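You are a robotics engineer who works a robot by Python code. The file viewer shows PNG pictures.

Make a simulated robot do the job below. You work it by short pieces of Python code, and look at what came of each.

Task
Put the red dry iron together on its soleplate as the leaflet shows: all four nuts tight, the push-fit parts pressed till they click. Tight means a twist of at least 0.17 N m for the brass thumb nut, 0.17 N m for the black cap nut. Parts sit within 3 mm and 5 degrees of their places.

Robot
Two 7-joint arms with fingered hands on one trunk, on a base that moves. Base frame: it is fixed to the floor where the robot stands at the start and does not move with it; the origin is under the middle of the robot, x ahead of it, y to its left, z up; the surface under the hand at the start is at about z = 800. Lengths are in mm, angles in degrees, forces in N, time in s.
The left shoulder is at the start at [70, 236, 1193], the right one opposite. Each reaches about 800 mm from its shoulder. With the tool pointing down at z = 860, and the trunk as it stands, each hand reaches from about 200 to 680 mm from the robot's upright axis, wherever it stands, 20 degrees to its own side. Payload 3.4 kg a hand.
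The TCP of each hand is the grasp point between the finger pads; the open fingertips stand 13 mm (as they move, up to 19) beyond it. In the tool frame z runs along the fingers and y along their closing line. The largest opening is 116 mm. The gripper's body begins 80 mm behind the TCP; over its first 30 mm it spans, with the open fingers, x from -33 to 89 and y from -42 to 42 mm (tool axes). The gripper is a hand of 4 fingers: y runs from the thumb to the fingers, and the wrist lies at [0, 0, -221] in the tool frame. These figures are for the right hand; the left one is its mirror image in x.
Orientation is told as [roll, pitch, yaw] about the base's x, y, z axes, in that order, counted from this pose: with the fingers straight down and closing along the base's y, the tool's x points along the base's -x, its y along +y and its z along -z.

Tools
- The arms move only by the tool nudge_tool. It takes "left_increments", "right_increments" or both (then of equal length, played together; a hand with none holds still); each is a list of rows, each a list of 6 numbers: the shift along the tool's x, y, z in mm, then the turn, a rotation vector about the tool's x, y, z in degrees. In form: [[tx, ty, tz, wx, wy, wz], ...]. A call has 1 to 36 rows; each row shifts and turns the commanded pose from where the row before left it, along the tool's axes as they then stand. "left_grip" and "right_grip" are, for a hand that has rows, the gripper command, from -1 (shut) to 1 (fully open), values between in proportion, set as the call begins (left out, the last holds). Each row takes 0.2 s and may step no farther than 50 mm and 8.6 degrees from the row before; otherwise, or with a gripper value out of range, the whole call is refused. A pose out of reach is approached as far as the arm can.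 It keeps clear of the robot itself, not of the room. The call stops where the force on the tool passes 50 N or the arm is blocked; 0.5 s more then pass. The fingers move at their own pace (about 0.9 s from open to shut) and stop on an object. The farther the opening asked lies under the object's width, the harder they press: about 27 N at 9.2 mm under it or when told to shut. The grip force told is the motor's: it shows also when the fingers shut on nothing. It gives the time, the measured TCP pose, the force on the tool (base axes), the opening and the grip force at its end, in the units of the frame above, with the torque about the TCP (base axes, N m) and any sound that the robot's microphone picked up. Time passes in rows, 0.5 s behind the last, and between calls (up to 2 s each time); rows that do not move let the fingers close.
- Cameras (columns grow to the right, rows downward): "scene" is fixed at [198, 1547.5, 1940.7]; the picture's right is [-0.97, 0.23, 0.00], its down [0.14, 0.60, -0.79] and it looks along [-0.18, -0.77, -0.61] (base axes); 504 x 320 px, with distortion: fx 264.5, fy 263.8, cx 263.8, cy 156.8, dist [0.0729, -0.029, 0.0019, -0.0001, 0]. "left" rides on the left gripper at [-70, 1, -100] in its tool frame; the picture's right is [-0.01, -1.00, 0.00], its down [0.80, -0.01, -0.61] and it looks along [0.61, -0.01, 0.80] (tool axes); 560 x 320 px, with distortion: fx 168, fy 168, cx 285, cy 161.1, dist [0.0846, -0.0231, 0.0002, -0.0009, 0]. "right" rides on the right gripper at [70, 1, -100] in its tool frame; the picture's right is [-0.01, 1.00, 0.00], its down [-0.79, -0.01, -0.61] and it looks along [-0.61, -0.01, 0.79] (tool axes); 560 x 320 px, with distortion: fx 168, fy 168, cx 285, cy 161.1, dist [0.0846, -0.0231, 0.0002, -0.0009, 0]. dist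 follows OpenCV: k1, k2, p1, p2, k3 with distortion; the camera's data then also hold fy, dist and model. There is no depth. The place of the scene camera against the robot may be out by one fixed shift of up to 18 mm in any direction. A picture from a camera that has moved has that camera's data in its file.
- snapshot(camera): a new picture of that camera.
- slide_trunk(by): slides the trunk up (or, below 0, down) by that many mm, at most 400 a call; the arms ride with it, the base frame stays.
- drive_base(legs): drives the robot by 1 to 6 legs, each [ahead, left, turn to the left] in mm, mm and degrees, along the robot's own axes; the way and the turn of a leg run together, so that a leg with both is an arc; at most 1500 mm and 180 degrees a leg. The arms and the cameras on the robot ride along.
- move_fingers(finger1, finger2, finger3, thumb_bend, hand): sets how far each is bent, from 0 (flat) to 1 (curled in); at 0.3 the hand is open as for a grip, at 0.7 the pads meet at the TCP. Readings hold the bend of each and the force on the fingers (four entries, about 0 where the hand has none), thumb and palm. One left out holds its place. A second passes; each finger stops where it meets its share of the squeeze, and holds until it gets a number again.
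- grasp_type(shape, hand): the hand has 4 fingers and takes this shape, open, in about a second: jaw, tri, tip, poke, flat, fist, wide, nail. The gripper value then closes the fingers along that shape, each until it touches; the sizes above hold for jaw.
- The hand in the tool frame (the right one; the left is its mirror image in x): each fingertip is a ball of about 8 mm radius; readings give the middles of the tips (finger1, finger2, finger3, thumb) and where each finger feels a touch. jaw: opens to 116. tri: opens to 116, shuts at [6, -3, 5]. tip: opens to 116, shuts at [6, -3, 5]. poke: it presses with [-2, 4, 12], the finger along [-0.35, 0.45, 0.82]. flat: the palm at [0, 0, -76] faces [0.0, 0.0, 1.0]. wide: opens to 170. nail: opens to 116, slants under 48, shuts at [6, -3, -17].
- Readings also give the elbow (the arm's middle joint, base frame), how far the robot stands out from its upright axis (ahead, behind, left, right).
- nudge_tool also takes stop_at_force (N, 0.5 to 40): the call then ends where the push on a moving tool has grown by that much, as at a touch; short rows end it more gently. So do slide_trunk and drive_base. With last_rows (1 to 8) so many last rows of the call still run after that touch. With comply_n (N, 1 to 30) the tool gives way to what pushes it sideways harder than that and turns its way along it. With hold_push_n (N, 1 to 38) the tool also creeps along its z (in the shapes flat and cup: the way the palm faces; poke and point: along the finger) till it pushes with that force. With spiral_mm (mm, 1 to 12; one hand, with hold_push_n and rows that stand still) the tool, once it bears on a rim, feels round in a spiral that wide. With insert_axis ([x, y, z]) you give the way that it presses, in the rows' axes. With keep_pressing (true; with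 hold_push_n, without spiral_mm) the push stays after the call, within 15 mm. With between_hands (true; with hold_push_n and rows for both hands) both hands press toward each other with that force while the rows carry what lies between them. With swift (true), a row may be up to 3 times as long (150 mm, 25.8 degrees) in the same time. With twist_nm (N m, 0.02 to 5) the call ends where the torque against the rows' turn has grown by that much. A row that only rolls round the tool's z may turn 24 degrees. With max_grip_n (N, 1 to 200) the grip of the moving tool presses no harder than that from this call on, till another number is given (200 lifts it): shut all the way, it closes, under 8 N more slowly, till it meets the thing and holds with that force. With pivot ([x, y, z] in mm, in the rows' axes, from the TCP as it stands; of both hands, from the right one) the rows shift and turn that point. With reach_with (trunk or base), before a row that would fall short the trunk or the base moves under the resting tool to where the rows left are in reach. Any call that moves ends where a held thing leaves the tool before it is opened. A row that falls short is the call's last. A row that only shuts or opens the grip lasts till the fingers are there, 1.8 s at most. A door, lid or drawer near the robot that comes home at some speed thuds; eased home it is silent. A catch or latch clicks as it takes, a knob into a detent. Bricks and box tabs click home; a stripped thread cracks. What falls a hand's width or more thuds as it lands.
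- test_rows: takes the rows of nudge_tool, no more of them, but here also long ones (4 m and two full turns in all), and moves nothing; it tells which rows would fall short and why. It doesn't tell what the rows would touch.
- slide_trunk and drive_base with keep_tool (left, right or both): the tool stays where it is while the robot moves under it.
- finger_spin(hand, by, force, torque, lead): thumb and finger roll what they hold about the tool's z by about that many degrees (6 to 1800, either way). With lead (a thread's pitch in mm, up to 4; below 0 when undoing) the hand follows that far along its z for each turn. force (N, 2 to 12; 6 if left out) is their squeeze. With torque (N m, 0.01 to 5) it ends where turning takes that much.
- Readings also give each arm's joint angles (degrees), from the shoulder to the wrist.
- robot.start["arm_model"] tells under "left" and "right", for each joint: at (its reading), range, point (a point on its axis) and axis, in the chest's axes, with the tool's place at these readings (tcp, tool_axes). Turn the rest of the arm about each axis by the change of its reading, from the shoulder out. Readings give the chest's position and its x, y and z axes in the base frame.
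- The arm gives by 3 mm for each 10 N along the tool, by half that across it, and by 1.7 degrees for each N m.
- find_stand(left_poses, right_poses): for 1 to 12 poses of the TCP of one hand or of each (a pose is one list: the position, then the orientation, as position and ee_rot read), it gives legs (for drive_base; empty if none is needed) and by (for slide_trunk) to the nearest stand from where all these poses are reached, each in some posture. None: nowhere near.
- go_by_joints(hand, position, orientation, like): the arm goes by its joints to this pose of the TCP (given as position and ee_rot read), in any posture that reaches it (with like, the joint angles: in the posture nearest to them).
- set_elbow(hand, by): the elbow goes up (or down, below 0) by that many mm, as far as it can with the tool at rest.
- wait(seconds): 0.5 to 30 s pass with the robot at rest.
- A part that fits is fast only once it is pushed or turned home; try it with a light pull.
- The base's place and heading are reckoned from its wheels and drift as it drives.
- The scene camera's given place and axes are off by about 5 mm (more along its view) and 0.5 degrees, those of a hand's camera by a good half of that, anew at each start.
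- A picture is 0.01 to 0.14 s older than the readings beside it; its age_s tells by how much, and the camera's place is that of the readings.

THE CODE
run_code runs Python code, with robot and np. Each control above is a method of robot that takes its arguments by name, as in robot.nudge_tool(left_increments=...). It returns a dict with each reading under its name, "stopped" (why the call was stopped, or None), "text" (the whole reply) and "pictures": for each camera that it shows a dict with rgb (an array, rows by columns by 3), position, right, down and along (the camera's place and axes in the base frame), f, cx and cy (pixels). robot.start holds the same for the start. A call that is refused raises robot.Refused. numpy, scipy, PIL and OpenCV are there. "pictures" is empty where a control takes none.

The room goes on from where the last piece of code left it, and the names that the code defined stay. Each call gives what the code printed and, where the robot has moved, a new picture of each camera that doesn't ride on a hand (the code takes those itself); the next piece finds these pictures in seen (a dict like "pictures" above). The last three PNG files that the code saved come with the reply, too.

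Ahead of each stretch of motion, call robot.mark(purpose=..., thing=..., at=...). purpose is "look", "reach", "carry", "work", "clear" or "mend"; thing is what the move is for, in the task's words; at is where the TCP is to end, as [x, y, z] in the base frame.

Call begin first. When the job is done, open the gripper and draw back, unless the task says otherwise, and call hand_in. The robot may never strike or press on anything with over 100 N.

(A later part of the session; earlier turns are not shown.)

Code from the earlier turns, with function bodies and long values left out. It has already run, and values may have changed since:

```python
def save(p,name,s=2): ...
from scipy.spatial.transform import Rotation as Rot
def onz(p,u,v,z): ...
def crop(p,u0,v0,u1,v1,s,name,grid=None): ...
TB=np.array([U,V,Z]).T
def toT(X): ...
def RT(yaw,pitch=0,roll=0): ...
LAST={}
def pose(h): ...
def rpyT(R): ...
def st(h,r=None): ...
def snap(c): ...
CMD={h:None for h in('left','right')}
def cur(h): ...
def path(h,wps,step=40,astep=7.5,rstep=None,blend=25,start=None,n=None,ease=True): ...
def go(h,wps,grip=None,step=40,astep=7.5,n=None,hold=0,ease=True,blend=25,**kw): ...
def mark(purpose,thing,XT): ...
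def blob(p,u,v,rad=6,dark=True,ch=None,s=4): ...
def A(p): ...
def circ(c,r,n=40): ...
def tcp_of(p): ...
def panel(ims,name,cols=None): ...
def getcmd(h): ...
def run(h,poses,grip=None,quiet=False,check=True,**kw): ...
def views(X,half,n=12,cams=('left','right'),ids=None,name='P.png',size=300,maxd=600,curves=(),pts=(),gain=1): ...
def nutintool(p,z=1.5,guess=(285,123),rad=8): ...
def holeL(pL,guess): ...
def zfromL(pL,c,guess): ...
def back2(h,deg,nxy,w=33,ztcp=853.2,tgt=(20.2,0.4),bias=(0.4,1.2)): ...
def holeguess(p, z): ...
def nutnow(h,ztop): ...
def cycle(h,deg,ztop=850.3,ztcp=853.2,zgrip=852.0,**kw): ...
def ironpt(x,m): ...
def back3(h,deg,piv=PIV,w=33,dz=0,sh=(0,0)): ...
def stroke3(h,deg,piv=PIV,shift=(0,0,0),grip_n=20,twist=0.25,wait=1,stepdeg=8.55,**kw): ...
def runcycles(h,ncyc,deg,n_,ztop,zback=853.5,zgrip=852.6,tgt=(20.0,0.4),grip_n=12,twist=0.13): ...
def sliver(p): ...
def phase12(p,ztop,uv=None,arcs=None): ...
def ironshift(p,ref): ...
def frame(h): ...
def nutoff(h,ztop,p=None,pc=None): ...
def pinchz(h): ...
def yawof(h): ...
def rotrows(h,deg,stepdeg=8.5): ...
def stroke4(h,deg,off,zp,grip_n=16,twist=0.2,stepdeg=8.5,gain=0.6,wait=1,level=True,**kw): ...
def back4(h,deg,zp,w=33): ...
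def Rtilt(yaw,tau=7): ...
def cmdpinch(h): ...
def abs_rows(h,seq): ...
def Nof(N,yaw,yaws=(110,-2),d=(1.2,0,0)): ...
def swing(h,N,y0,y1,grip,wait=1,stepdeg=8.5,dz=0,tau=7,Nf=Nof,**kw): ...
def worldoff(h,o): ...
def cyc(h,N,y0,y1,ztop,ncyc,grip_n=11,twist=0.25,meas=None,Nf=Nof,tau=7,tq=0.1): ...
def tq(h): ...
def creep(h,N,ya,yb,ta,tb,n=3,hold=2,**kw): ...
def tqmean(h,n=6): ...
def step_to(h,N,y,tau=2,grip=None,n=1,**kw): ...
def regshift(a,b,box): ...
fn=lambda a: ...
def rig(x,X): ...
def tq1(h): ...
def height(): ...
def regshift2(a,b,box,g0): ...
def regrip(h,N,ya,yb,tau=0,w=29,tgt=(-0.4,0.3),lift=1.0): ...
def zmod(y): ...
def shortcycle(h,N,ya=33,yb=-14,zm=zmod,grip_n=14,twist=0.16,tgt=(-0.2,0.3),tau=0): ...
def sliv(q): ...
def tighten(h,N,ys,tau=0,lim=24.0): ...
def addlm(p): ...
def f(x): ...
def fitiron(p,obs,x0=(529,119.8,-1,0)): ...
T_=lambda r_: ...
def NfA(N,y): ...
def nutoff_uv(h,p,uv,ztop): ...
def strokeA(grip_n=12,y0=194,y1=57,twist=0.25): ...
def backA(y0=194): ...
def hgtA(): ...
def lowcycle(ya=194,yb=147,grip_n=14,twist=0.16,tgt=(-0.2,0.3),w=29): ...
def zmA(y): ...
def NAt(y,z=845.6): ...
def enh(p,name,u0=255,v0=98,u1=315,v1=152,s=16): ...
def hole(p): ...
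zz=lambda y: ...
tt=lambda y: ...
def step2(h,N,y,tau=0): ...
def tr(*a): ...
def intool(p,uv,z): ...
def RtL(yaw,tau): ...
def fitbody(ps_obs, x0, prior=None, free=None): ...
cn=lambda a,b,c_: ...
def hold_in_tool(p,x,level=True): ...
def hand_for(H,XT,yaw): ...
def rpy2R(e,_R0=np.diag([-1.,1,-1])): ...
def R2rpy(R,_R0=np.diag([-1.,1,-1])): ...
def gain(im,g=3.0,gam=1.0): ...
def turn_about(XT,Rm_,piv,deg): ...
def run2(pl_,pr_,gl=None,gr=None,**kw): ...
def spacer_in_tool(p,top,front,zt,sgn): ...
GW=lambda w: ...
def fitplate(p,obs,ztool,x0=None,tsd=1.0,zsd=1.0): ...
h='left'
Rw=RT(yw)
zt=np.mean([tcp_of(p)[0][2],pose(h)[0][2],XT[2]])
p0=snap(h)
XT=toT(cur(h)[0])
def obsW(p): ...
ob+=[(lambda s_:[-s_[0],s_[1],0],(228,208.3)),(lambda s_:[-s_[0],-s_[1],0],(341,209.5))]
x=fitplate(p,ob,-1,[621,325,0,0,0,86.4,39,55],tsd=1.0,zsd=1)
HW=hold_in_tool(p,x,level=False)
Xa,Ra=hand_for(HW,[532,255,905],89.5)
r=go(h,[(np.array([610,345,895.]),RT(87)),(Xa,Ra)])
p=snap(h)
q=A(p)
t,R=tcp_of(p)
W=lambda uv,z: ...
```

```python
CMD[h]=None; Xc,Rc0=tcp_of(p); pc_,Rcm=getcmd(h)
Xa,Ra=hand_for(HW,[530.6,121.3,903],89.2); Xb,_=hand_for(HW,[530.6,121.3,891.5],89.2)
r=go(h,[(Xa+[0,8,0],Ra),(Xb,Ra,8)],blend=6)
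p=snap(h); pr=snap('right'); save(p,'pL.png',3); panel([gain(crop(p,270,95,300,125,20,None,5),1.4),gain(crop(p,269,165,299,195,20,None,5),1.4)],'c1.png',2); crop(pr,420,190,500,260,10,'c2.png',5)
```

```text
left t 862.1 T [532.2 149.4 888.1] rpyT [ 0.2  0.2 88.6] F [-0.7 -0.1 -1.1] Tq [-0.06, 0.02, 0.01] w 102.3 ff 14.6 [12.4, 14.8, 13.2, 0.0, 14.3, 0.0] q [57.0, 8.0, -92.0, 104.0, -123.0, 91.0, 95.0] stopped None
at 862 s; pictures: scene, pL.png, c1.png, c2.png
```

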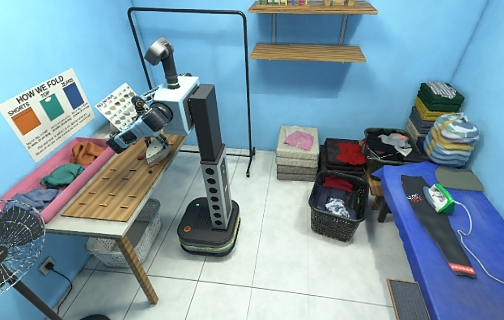

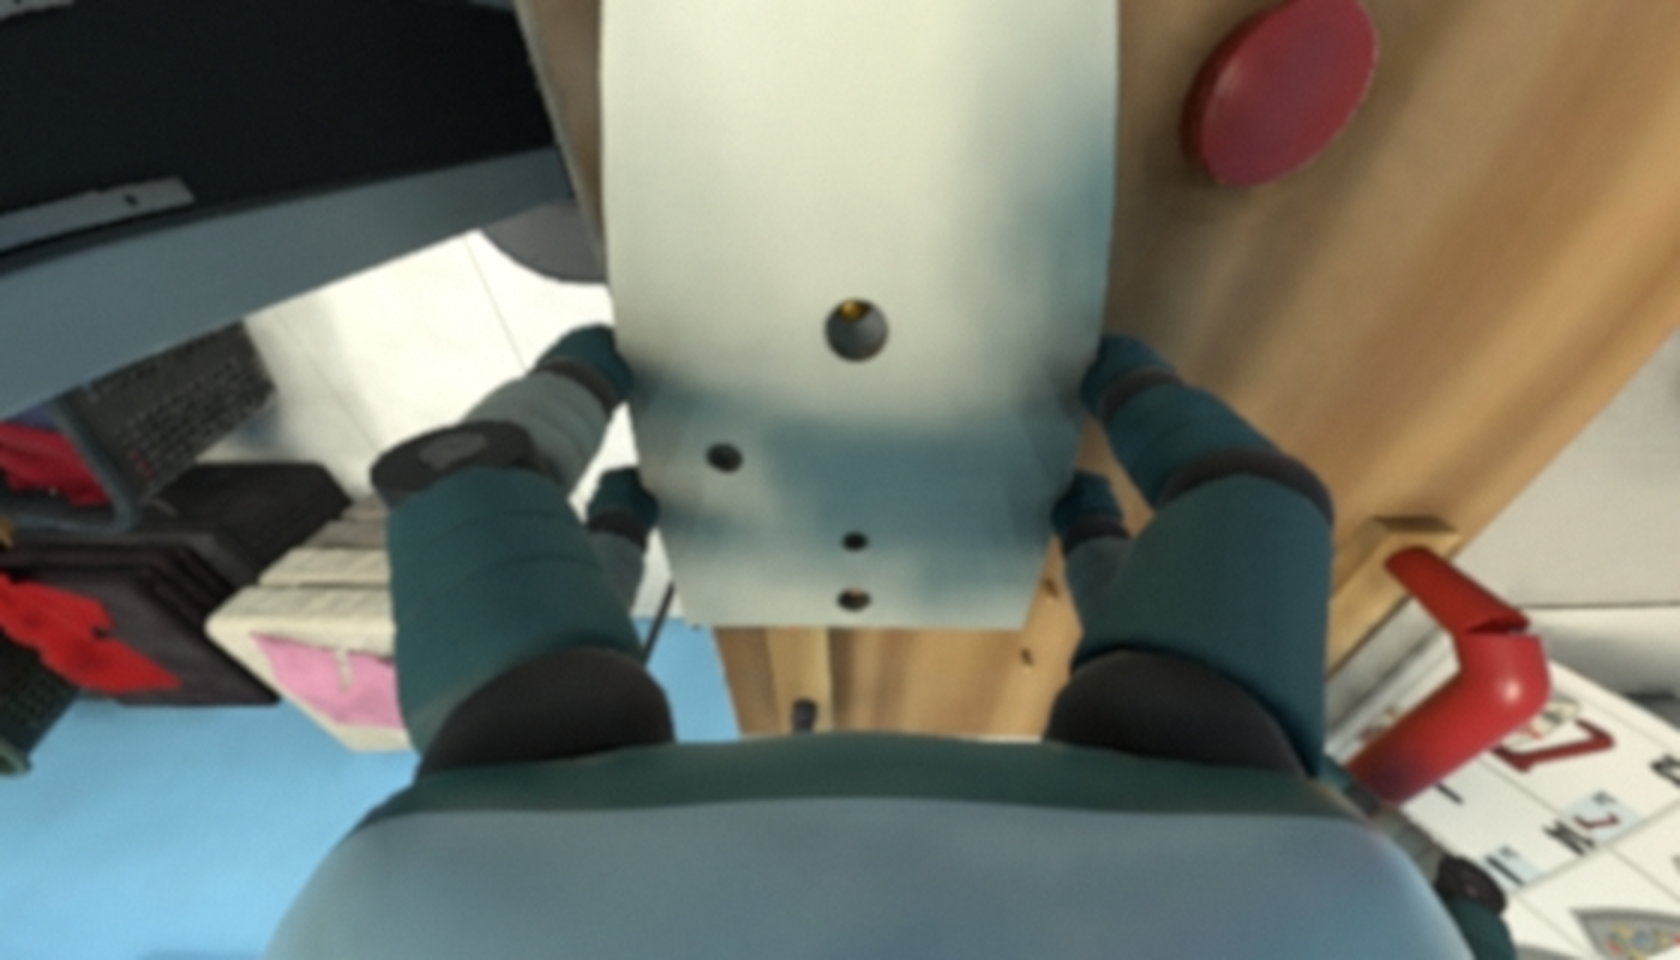

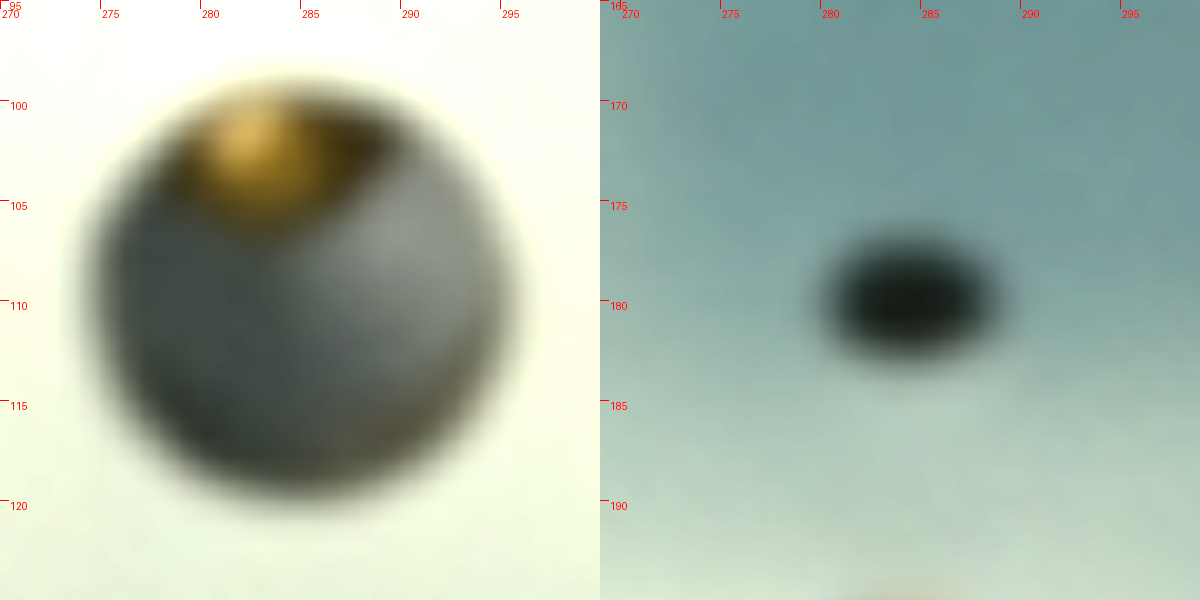

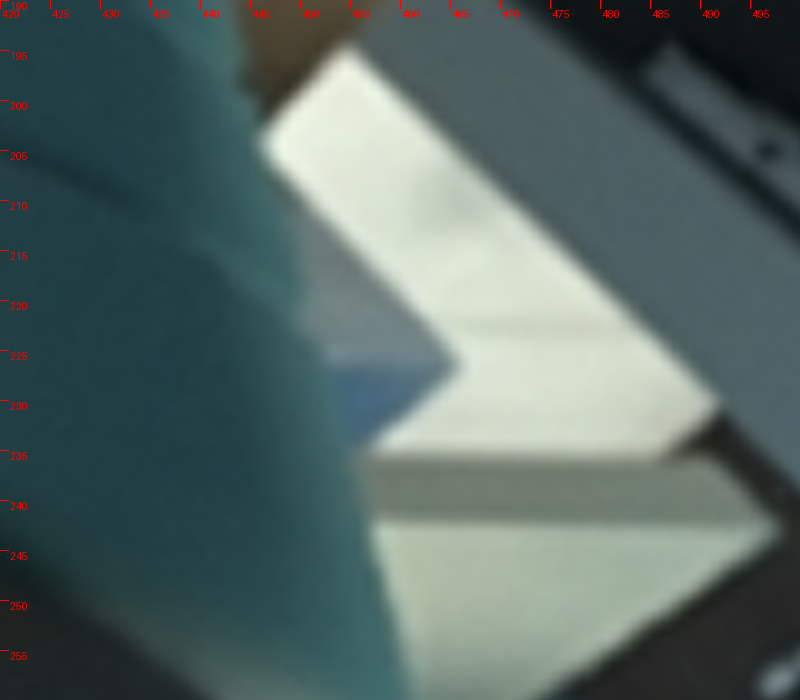

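```python
q=A(p); t,R=tcp_of(p); W=lambda uv,z: toT(onz(q,*uv,z))
hC=toT(t+R@(HW[0]+HW[1]@[59.3,0,0])); print('hole C',hC,W((285,109.8),hC[2]),'shaft',W((283.2,102.8),876.5),'plate yaw',Rot.from_matrix(TB.T@R@HW[1]).as_euler('xyz',degrees=True))
qr=A(pr); Wr=lambda uv,z: toT(onz(qr,*uv,z))
print('cover corner',Wr((466.3,226.3),863)); 
for z in (888,890,892): print(z,Wr((498.5,243),z),[Wr((491,235.6),z-th) for th in (6,7,8)])
```

```text
hole C [532.4 179.7 890.5] [532.4 179.6 890.5] shaft [531.1 179.  876.5] plate yaw [-0.1 -0.  89. ]
cover corner [475.  96. 863.]
888 [470.1  85.7 888. ] [array([474.3,  82.3, 882. ]), array([472.2,  84. , 881. ]), array([470.1,  85.8, 880. ])]
890 [474.6  81.9 890. ] [array([478.5,  78.8, 884. ]), array([476.4,  80.5, 883. ]), array([474.3,  82.3, 882. ])]
892 [479.2  78.1 892. ] [array([482.7,  75.2, 886. ]), array([480.6,  77. , 885. ]), array([478.5,  78.8, 884. ])]
at 862 s; pictures: none, as the robot has not moved
```

```python
XT=toT(cur(h)[0]); X1,Rq=turn_about(XT,cur(h)[1],hC,0.2); X1=X1+[-1.1,-0.5,0]
r=go(h,[(X1+[0,0,-2],Rq),(X1+[0,0,-20],Rq)],n=10,ease=False,stop_at_force=3,blend=0.5)
p=snap(h); t,R=tcp_of(p); print(toT(t+R@HW[0]),toT(pose(h)[0]+pose(h)[1]@HW[0]),LAST[h+'_touch'])
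panel([gain(crop(p,270,95,300,125,20,None,5),1.2),gain(crop(p,269,165,299,195,20,None,5),1.2),crop(p,180,80,400,240,3.75,None,20)],'c1.png',3)
```

```text
left t 864.4 T [529.  150.1 877.4] rpyT [ 0.3  0.2 89. ] F [ 0.4  0.3 -1. ] Tq [-0.04, 0.05, -0.01] w 102.2 ff 15.1 [12.5, 14.8, 12.9, 0.0, 14.3, 0.1] q [56.0, 8.0, -93.0, 103.0, -124.0, 90.0, 95.0] stopped stopped in row 9 (left hand): the force on the tool changed by as much as was asked; the commanded pose now lies on the row's line, as far along as the tool got
[529.7 120.2 878.3] [527.3 119.4 878.5] [[-18.5, 52.1, 1.7], [19.2, 53.7, 0.1], [18.2, -54.1, 1.3], [-16.5, -51.0, 1.5]]
at 864 s; pictures: scene
```

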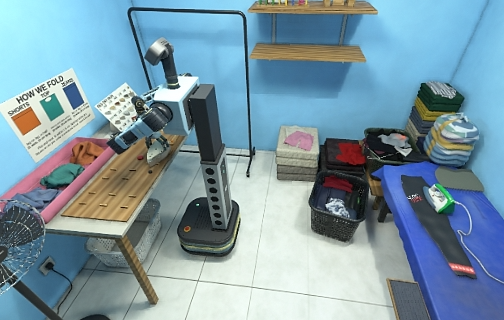

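```python
panel([gain(crop(p,270,95,300,125,20,None,5),1.2),gain(crop(p,269,165,299,195,20,None,5),1.2)],'c2.png',2); crop(p,180,80,400,240,6,'c3.png',20)
```

```text
at 864 s; pictures: c2.png, c3.png
```

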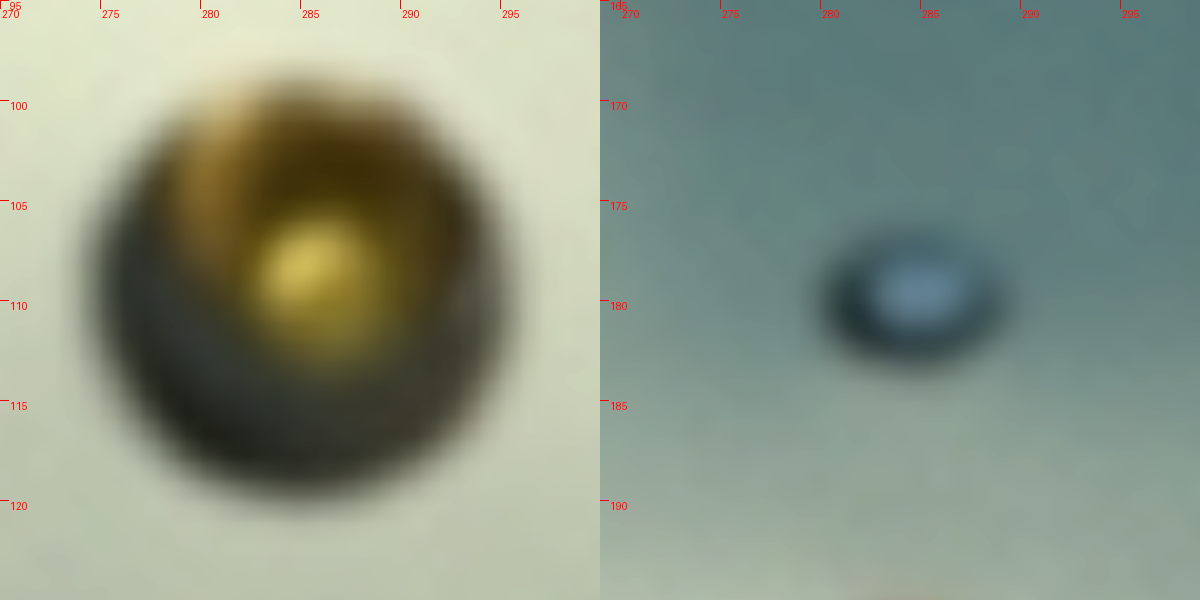

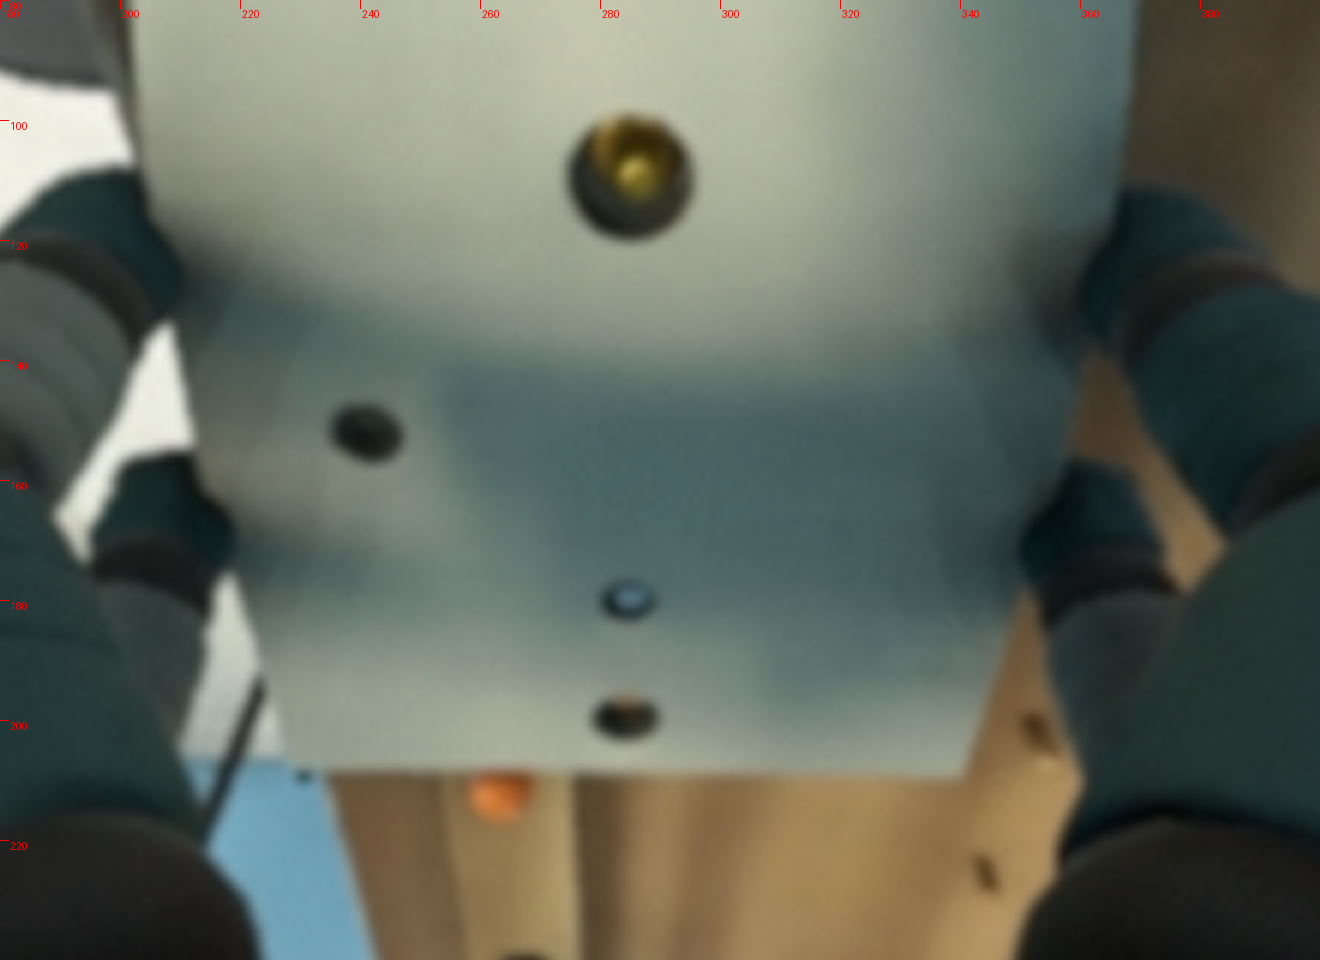

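```python
XT=toT(cur(h)[0]); Rq=cur(h)[1]; X1=XT+[0.55,0,0]
r=go(h,[(X1+[0,0,0.3],Rq),(X1+[0,0,-7],Rq)],n=7,ease=False,stop_at_force=7,blend=0.1)
p=snap(h); t,R=tcp_of(p); print(toT(t+R@HW[0]),toT(pose(h)[0]+pose(h)[1]@HW[0]),LAST[h+'_touch'],LAST[h+'_fingertips'])
panel([gain(crop(p,270,95,300,125,20,None,5),1.2),gain(crop(p,269,165,299,195,20,None,5),1.2)],'c1.png',2)
```

```text
left t 866.1 T [528.9 150.  877.3] rpyT [ 0.3  0.2 89. ] F [ 0.2  0.5 -0.2] Tq [-0.03, -0.0, -0.01] w 102.2 ff 15.1 [12.6, 14.6, 13.0, 0.0, 14.5, 0.0] q [56.0, 8.0, -93.0, 103.0, -124.0, 90.0, 95.0] stopped stopped in row 6 (left hand): the force on the tool changed by as much as was asked; the commanded pose now lies on the row's line, as far along as the tool got
[529.7 120.1 878.2] [527.3 119.3 878.4] [[-17.9, 51.8, 1.1], [19.1, 54.2, 0.7], [19.0, -54.3, 1.7], [-16.4, -51.0, 2.5]] [[-19.7, 56.1, 5.6], [18.4, 59.6, 5.0], [19.1, -58.4, 5.2], [-17.5, -56.3, 5.1]]
at 866 s; pictures: scene, c1.png
```

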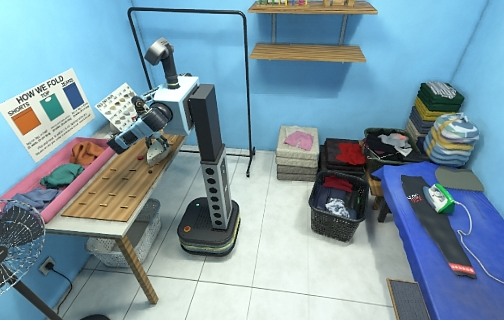

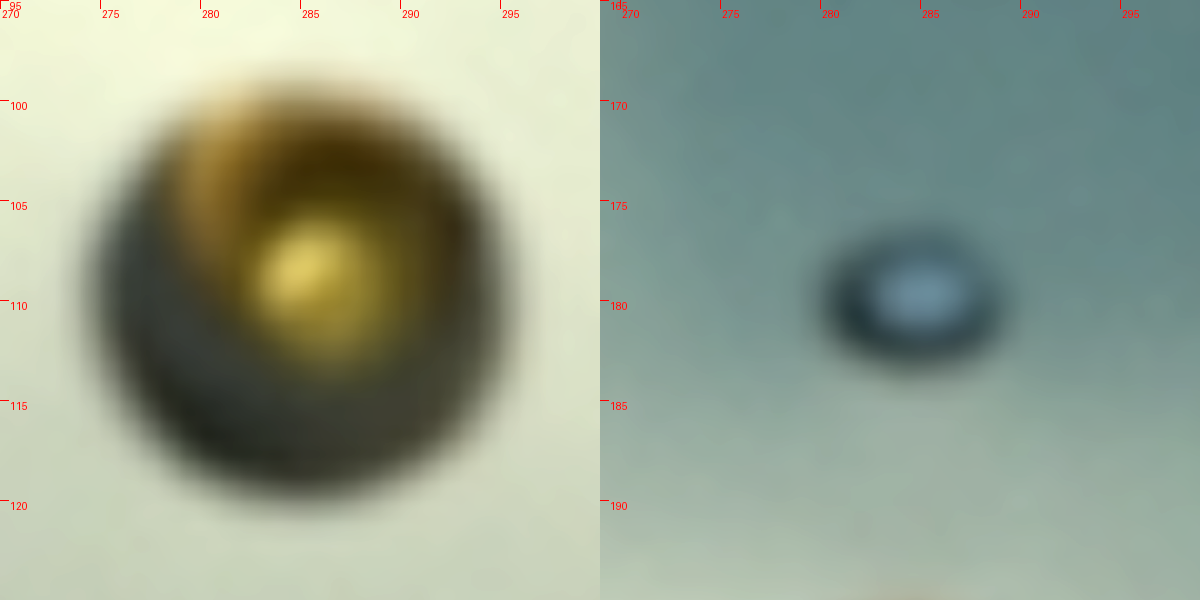

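```python
XT=toT(cur(h)[0]); Rq=cur(h)[1]; X1=XT+[0.8,0,0.6]
r=go(h,[(X1,Rq)],n=2,hold=1,ease=False)
p1=snap(h)
mark('clear','white top plate',X1+[0,0,30])
r=run(h,[cur(h)]*3+path(h,[(X1+[0,0,32],Rq,10)]),grip=0.55)
p=snap(h); pWs=p; save(p,'pL.png',3); panel([gain(crop(p1,270,95,300,125,20,None,5),1.2),gain(crop(p1,269,165,299,195,20,None,5),1.2)],'c1.png',2)
pr=snap('right'); crop(pr,420,190,500,260,10,'c2.png',5)
```

```text
left t 867.0 T [530.3 150.3 876.7] rpyT [ 0.3  0.1 89. ] F [-0.3 -0.1 -0.7] Tq [-0.01, -0.03, -0.03] w 102.2 ff 15.0 [12.3, 15.0, 13.1, 0.0, 14.4, 0.0] q [56.0, 8.0, -93.0, 103.0, -124.0, 90.0, 95.0] stopped None
left t 869.8 T [531.3 150.7 907.7] rpyT [ 0.3  0.1 89. ] F [-0.7  0.6  0.7] Tq [0.02, -0.02, -0.01] w 130.0 ff 0.1 [0.0, 0.0, 0.0, 0.0, 0.0, 0.0] q [59.0, 8.0, -90.0, 106.0, -121.0, 94.0, 96.0] stopped None
at 870 s; pictures: scene, pL.png, c1.png, c2.png
```

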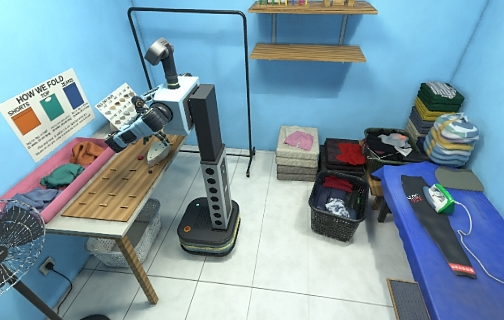

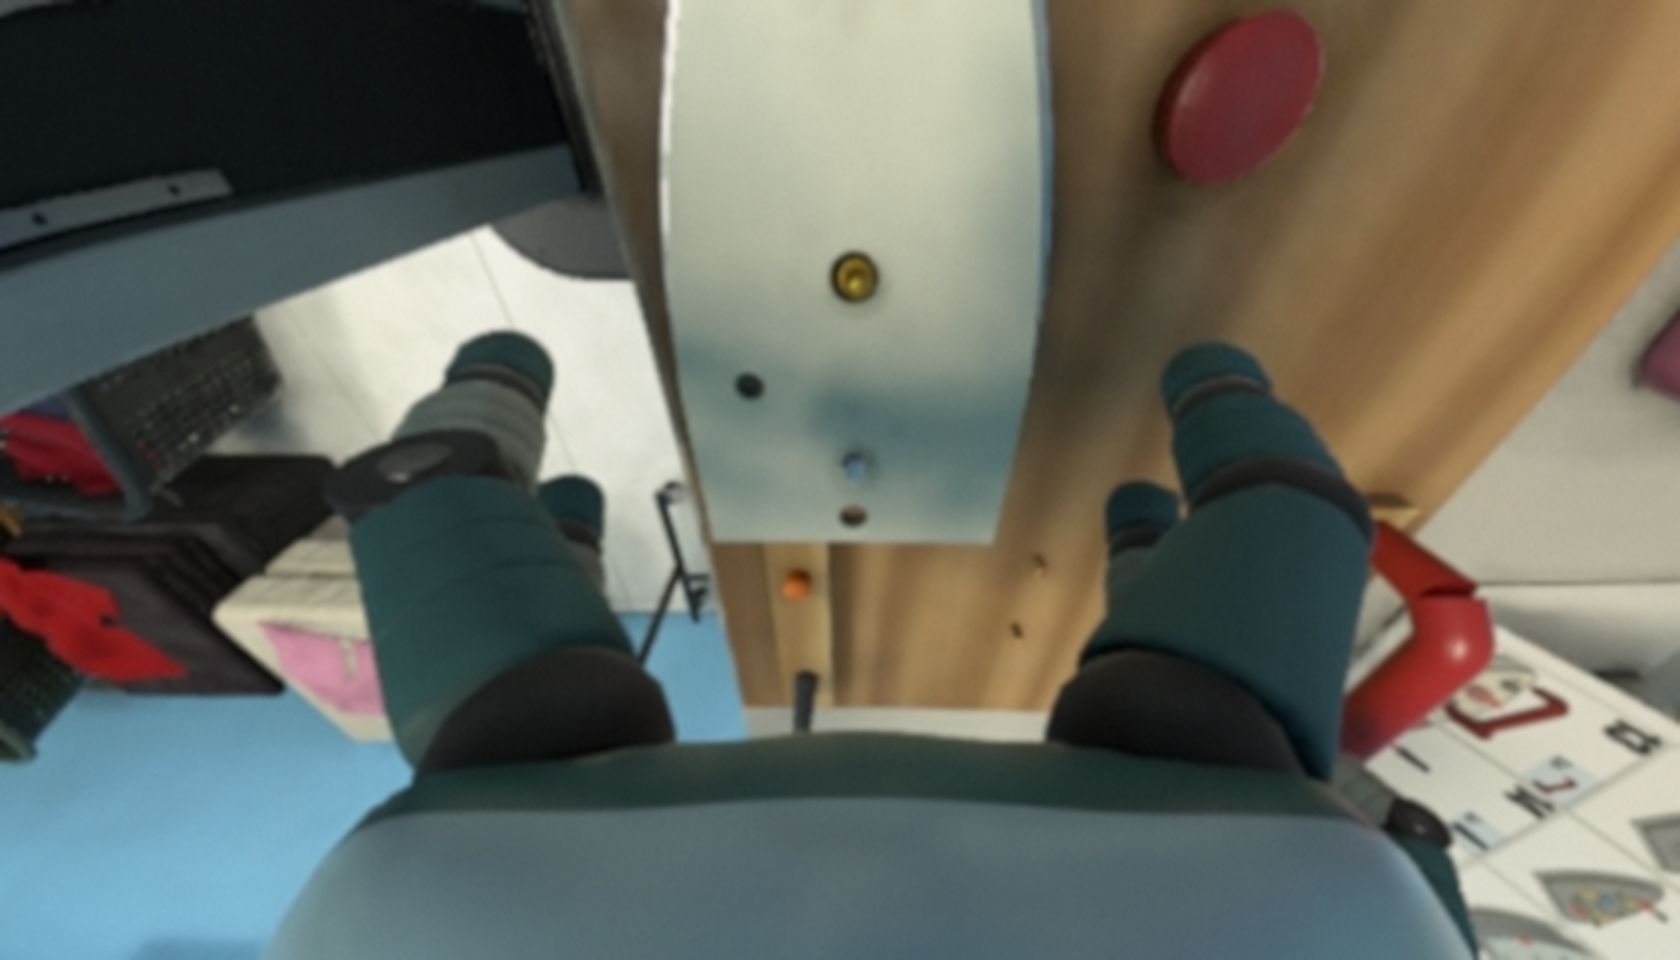

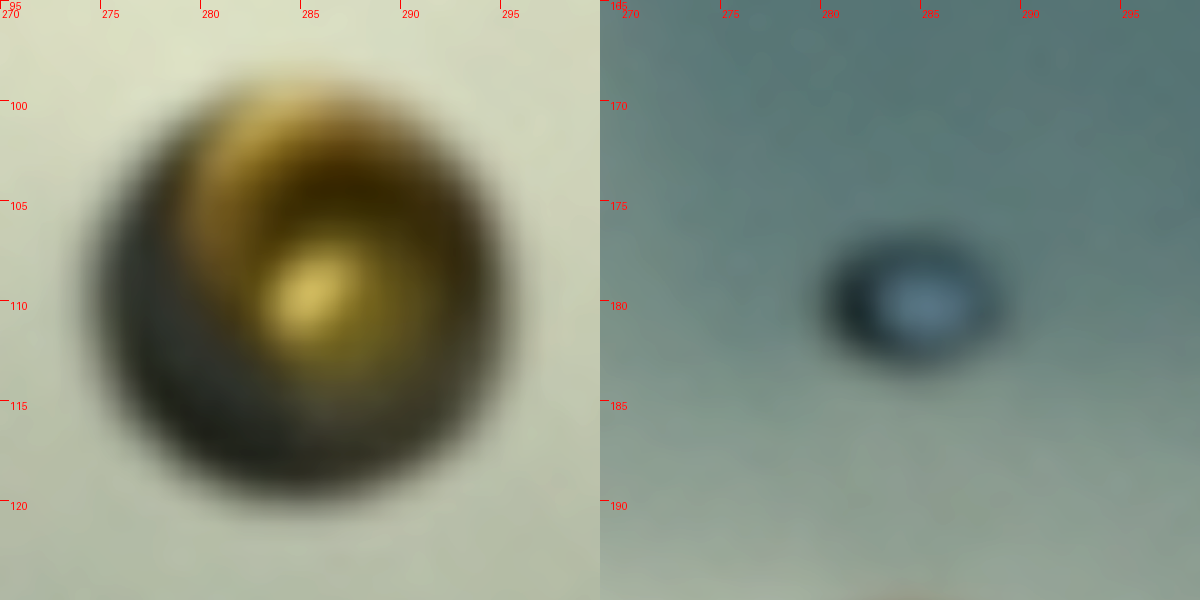

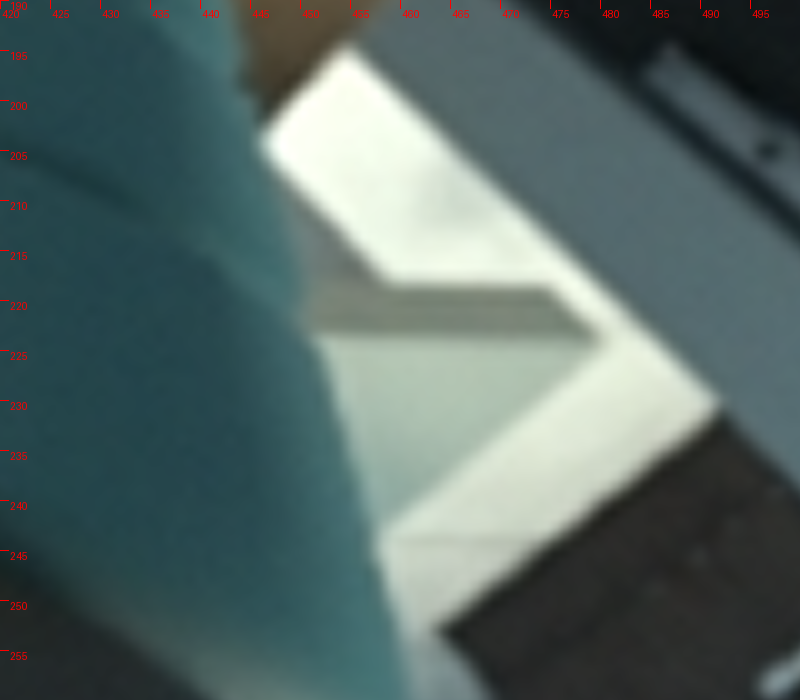

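```python
import inspect
pL=snap('left'); pR=snap('right'); pS=snap('scene')
save(pL,'l.png',3); save(pR,'r.png',3); save(pS,'s.png',3)
```

```text
at 870 s; pictures: l.png, r.png, s.png
```

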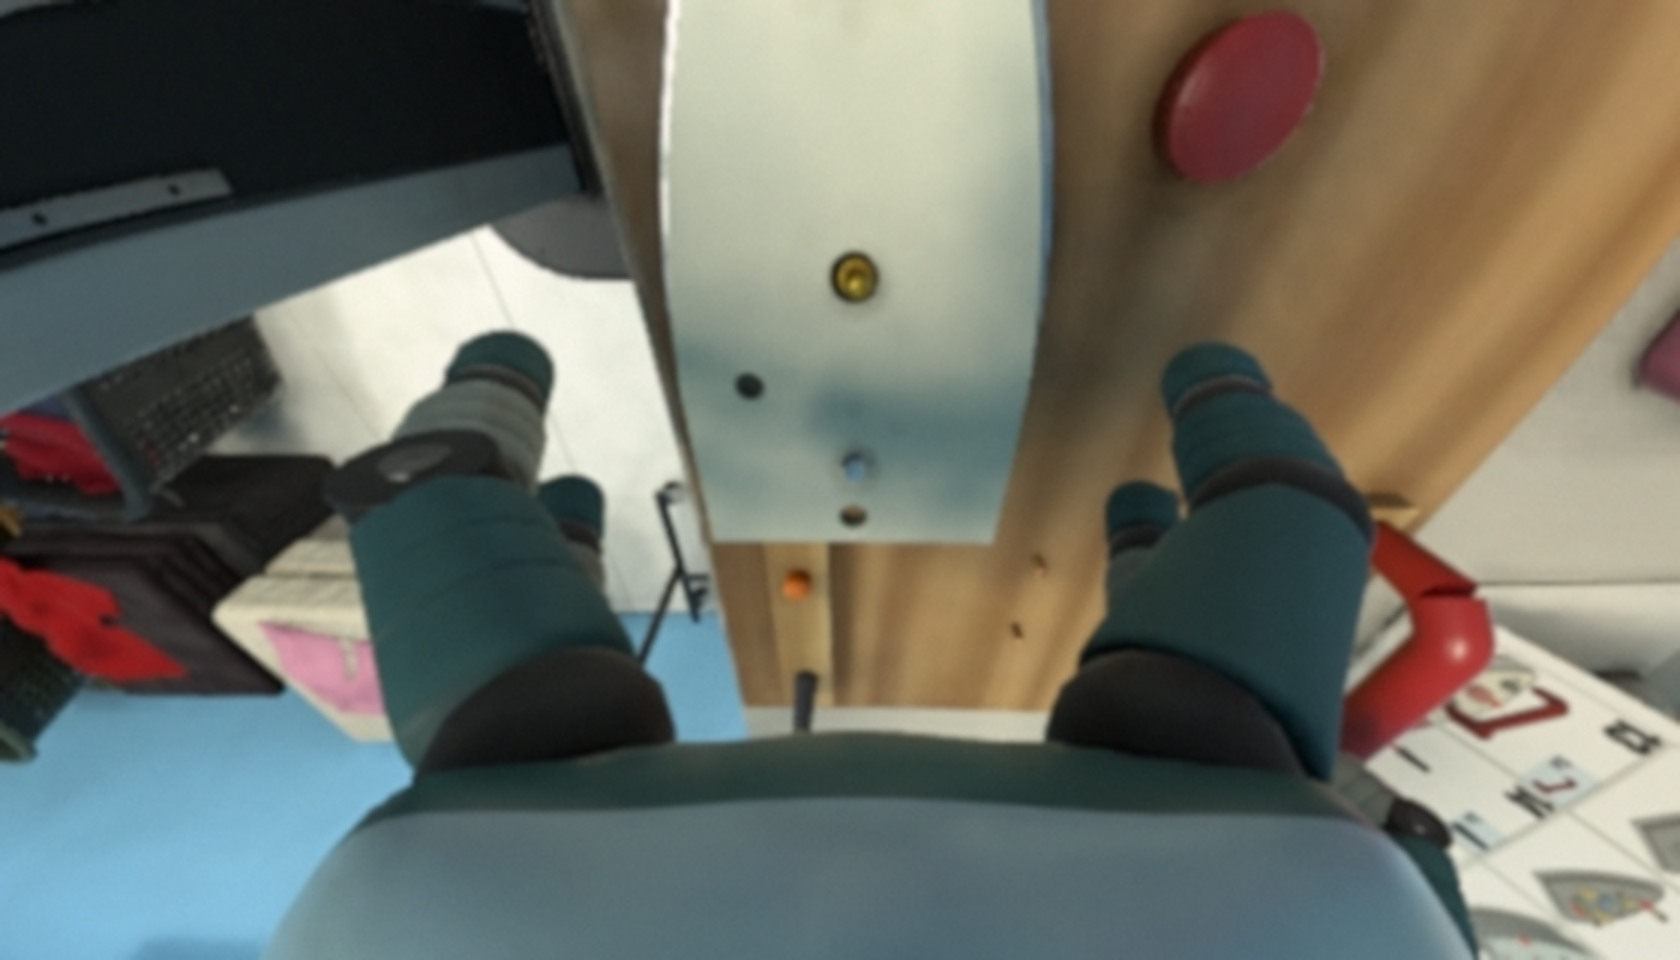

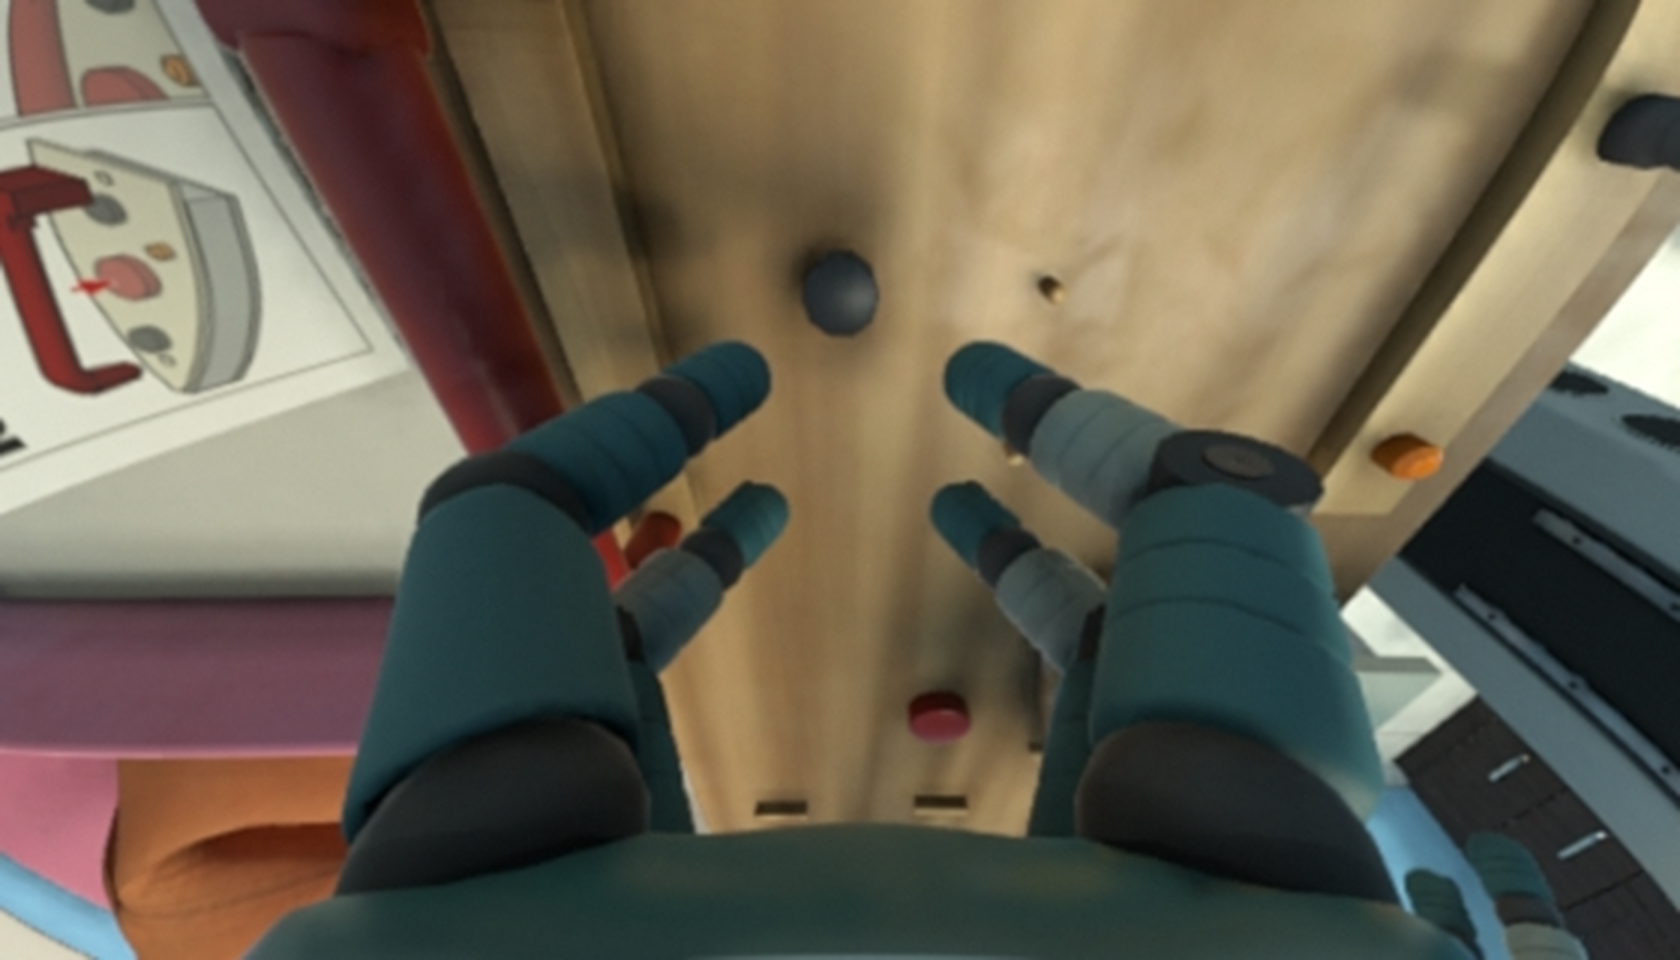

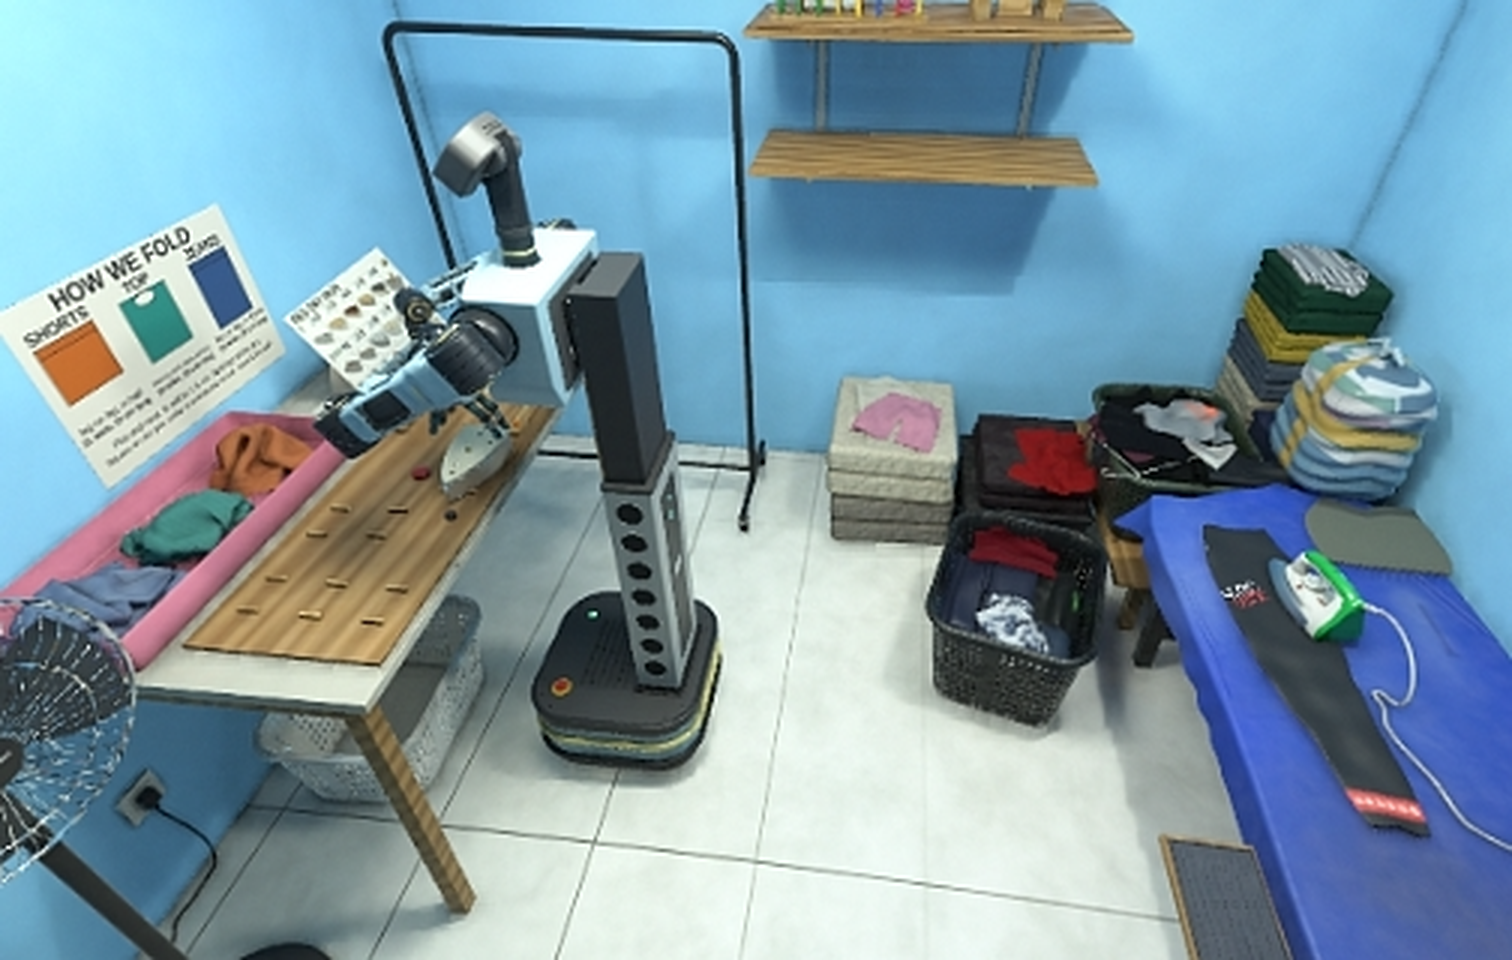

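```python
st('left'); st('right')
```

```text
left t 869.8 T [531.3 150.7 907.7] rpyT [ 0.3  0.1 89. ] F [-0.7  0.6  0.7] Tq [0.02, -0.02, -0.01] w 130.0 ff 0.1 [0.0, 0.0, 0.0, 0.0, 0.0, 0.0] q [59.0, 8.0, -90.0, 106.0, -121.0, 94.0, 96.0] stopped None
right t 869.8 T [687.3 -27.8 886. ] rpyT [ 0.1 -0.2 89.9] F [ 0.2  0.3 -0.7] Tq [0.04, -0.02, 0.03] w 37.2 ff 0.1 [0.1, 0.1, 0.0, 0.0, 0.1, 0.0] q [59.0, 54.0, -79.0, 102.0, -111.0, 79.0, 48.0] stopped None
at 870 s; pictures: none, as the robot has not moved
```

```python
views([693,-45,819],25,n=12,name='P1.png',gain=1.8)
views([509.5,346,819],25,n=12,name='P2.png',gain=1.8)
```

```text
at 870 s; pictures: P1.png, P2.png
```

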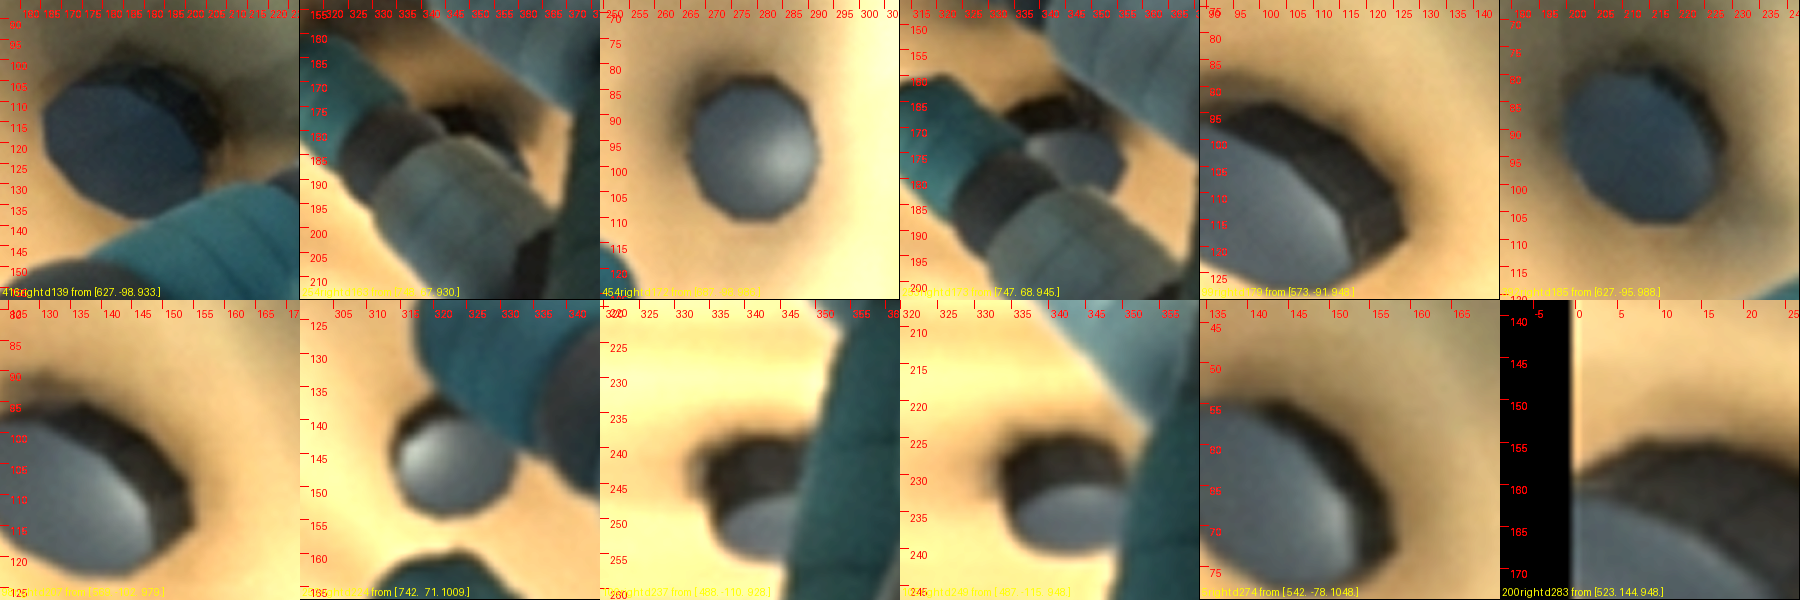

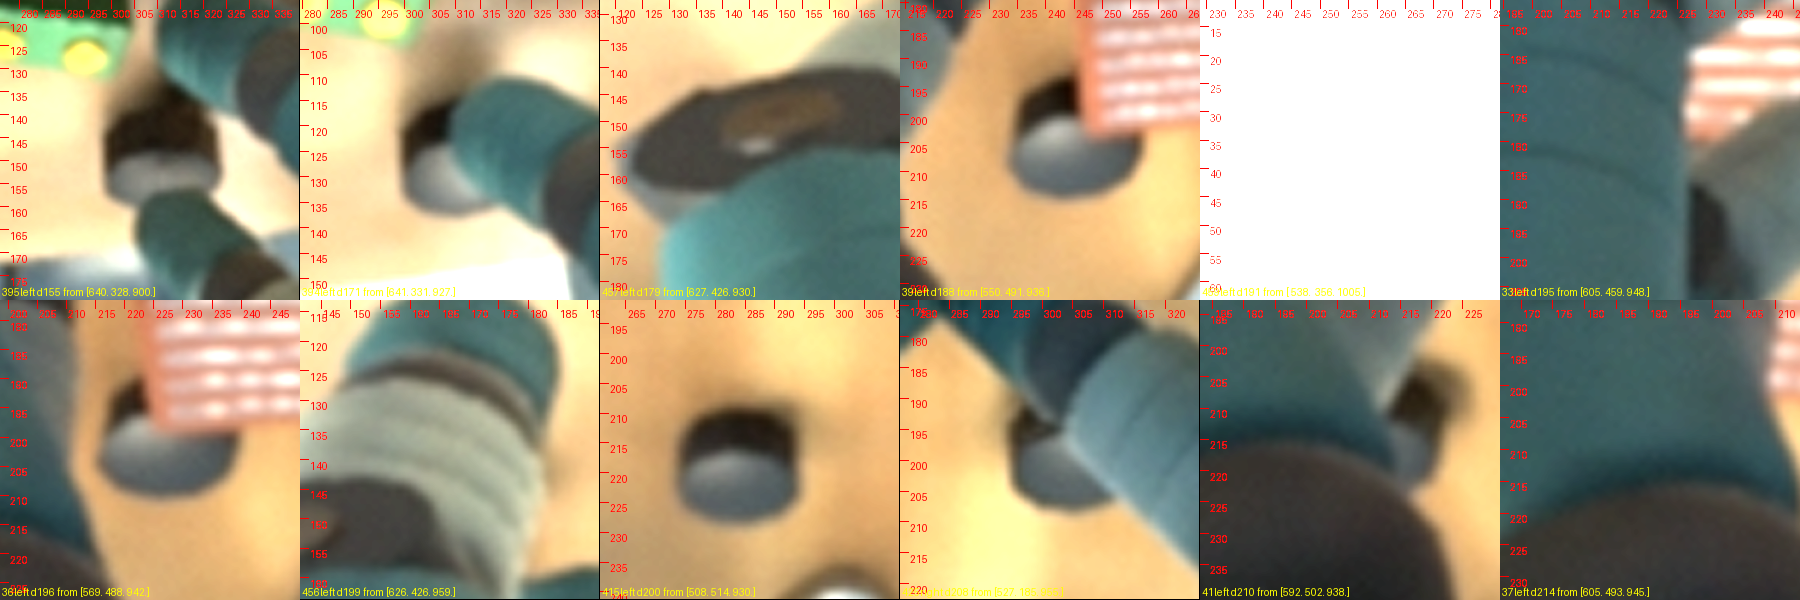

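```python
c=[693,-45]
views([693,-45,819],25,ids=[416,pR['id'],397,200,414],name='P1.png',gain=1.8,size=450,curves=[circ([693,-45,825],12),circ([693,-45,812],12)])
views([509.5,346,819],25,ids=[395,394,39,415],name='P2.png',gain=1.8,size=450,curves=[circ([509.5,346,825],12),circ([509.5,346,812],12)])
```

```text
at 870 s; pictures: P1.png, P2.png
```

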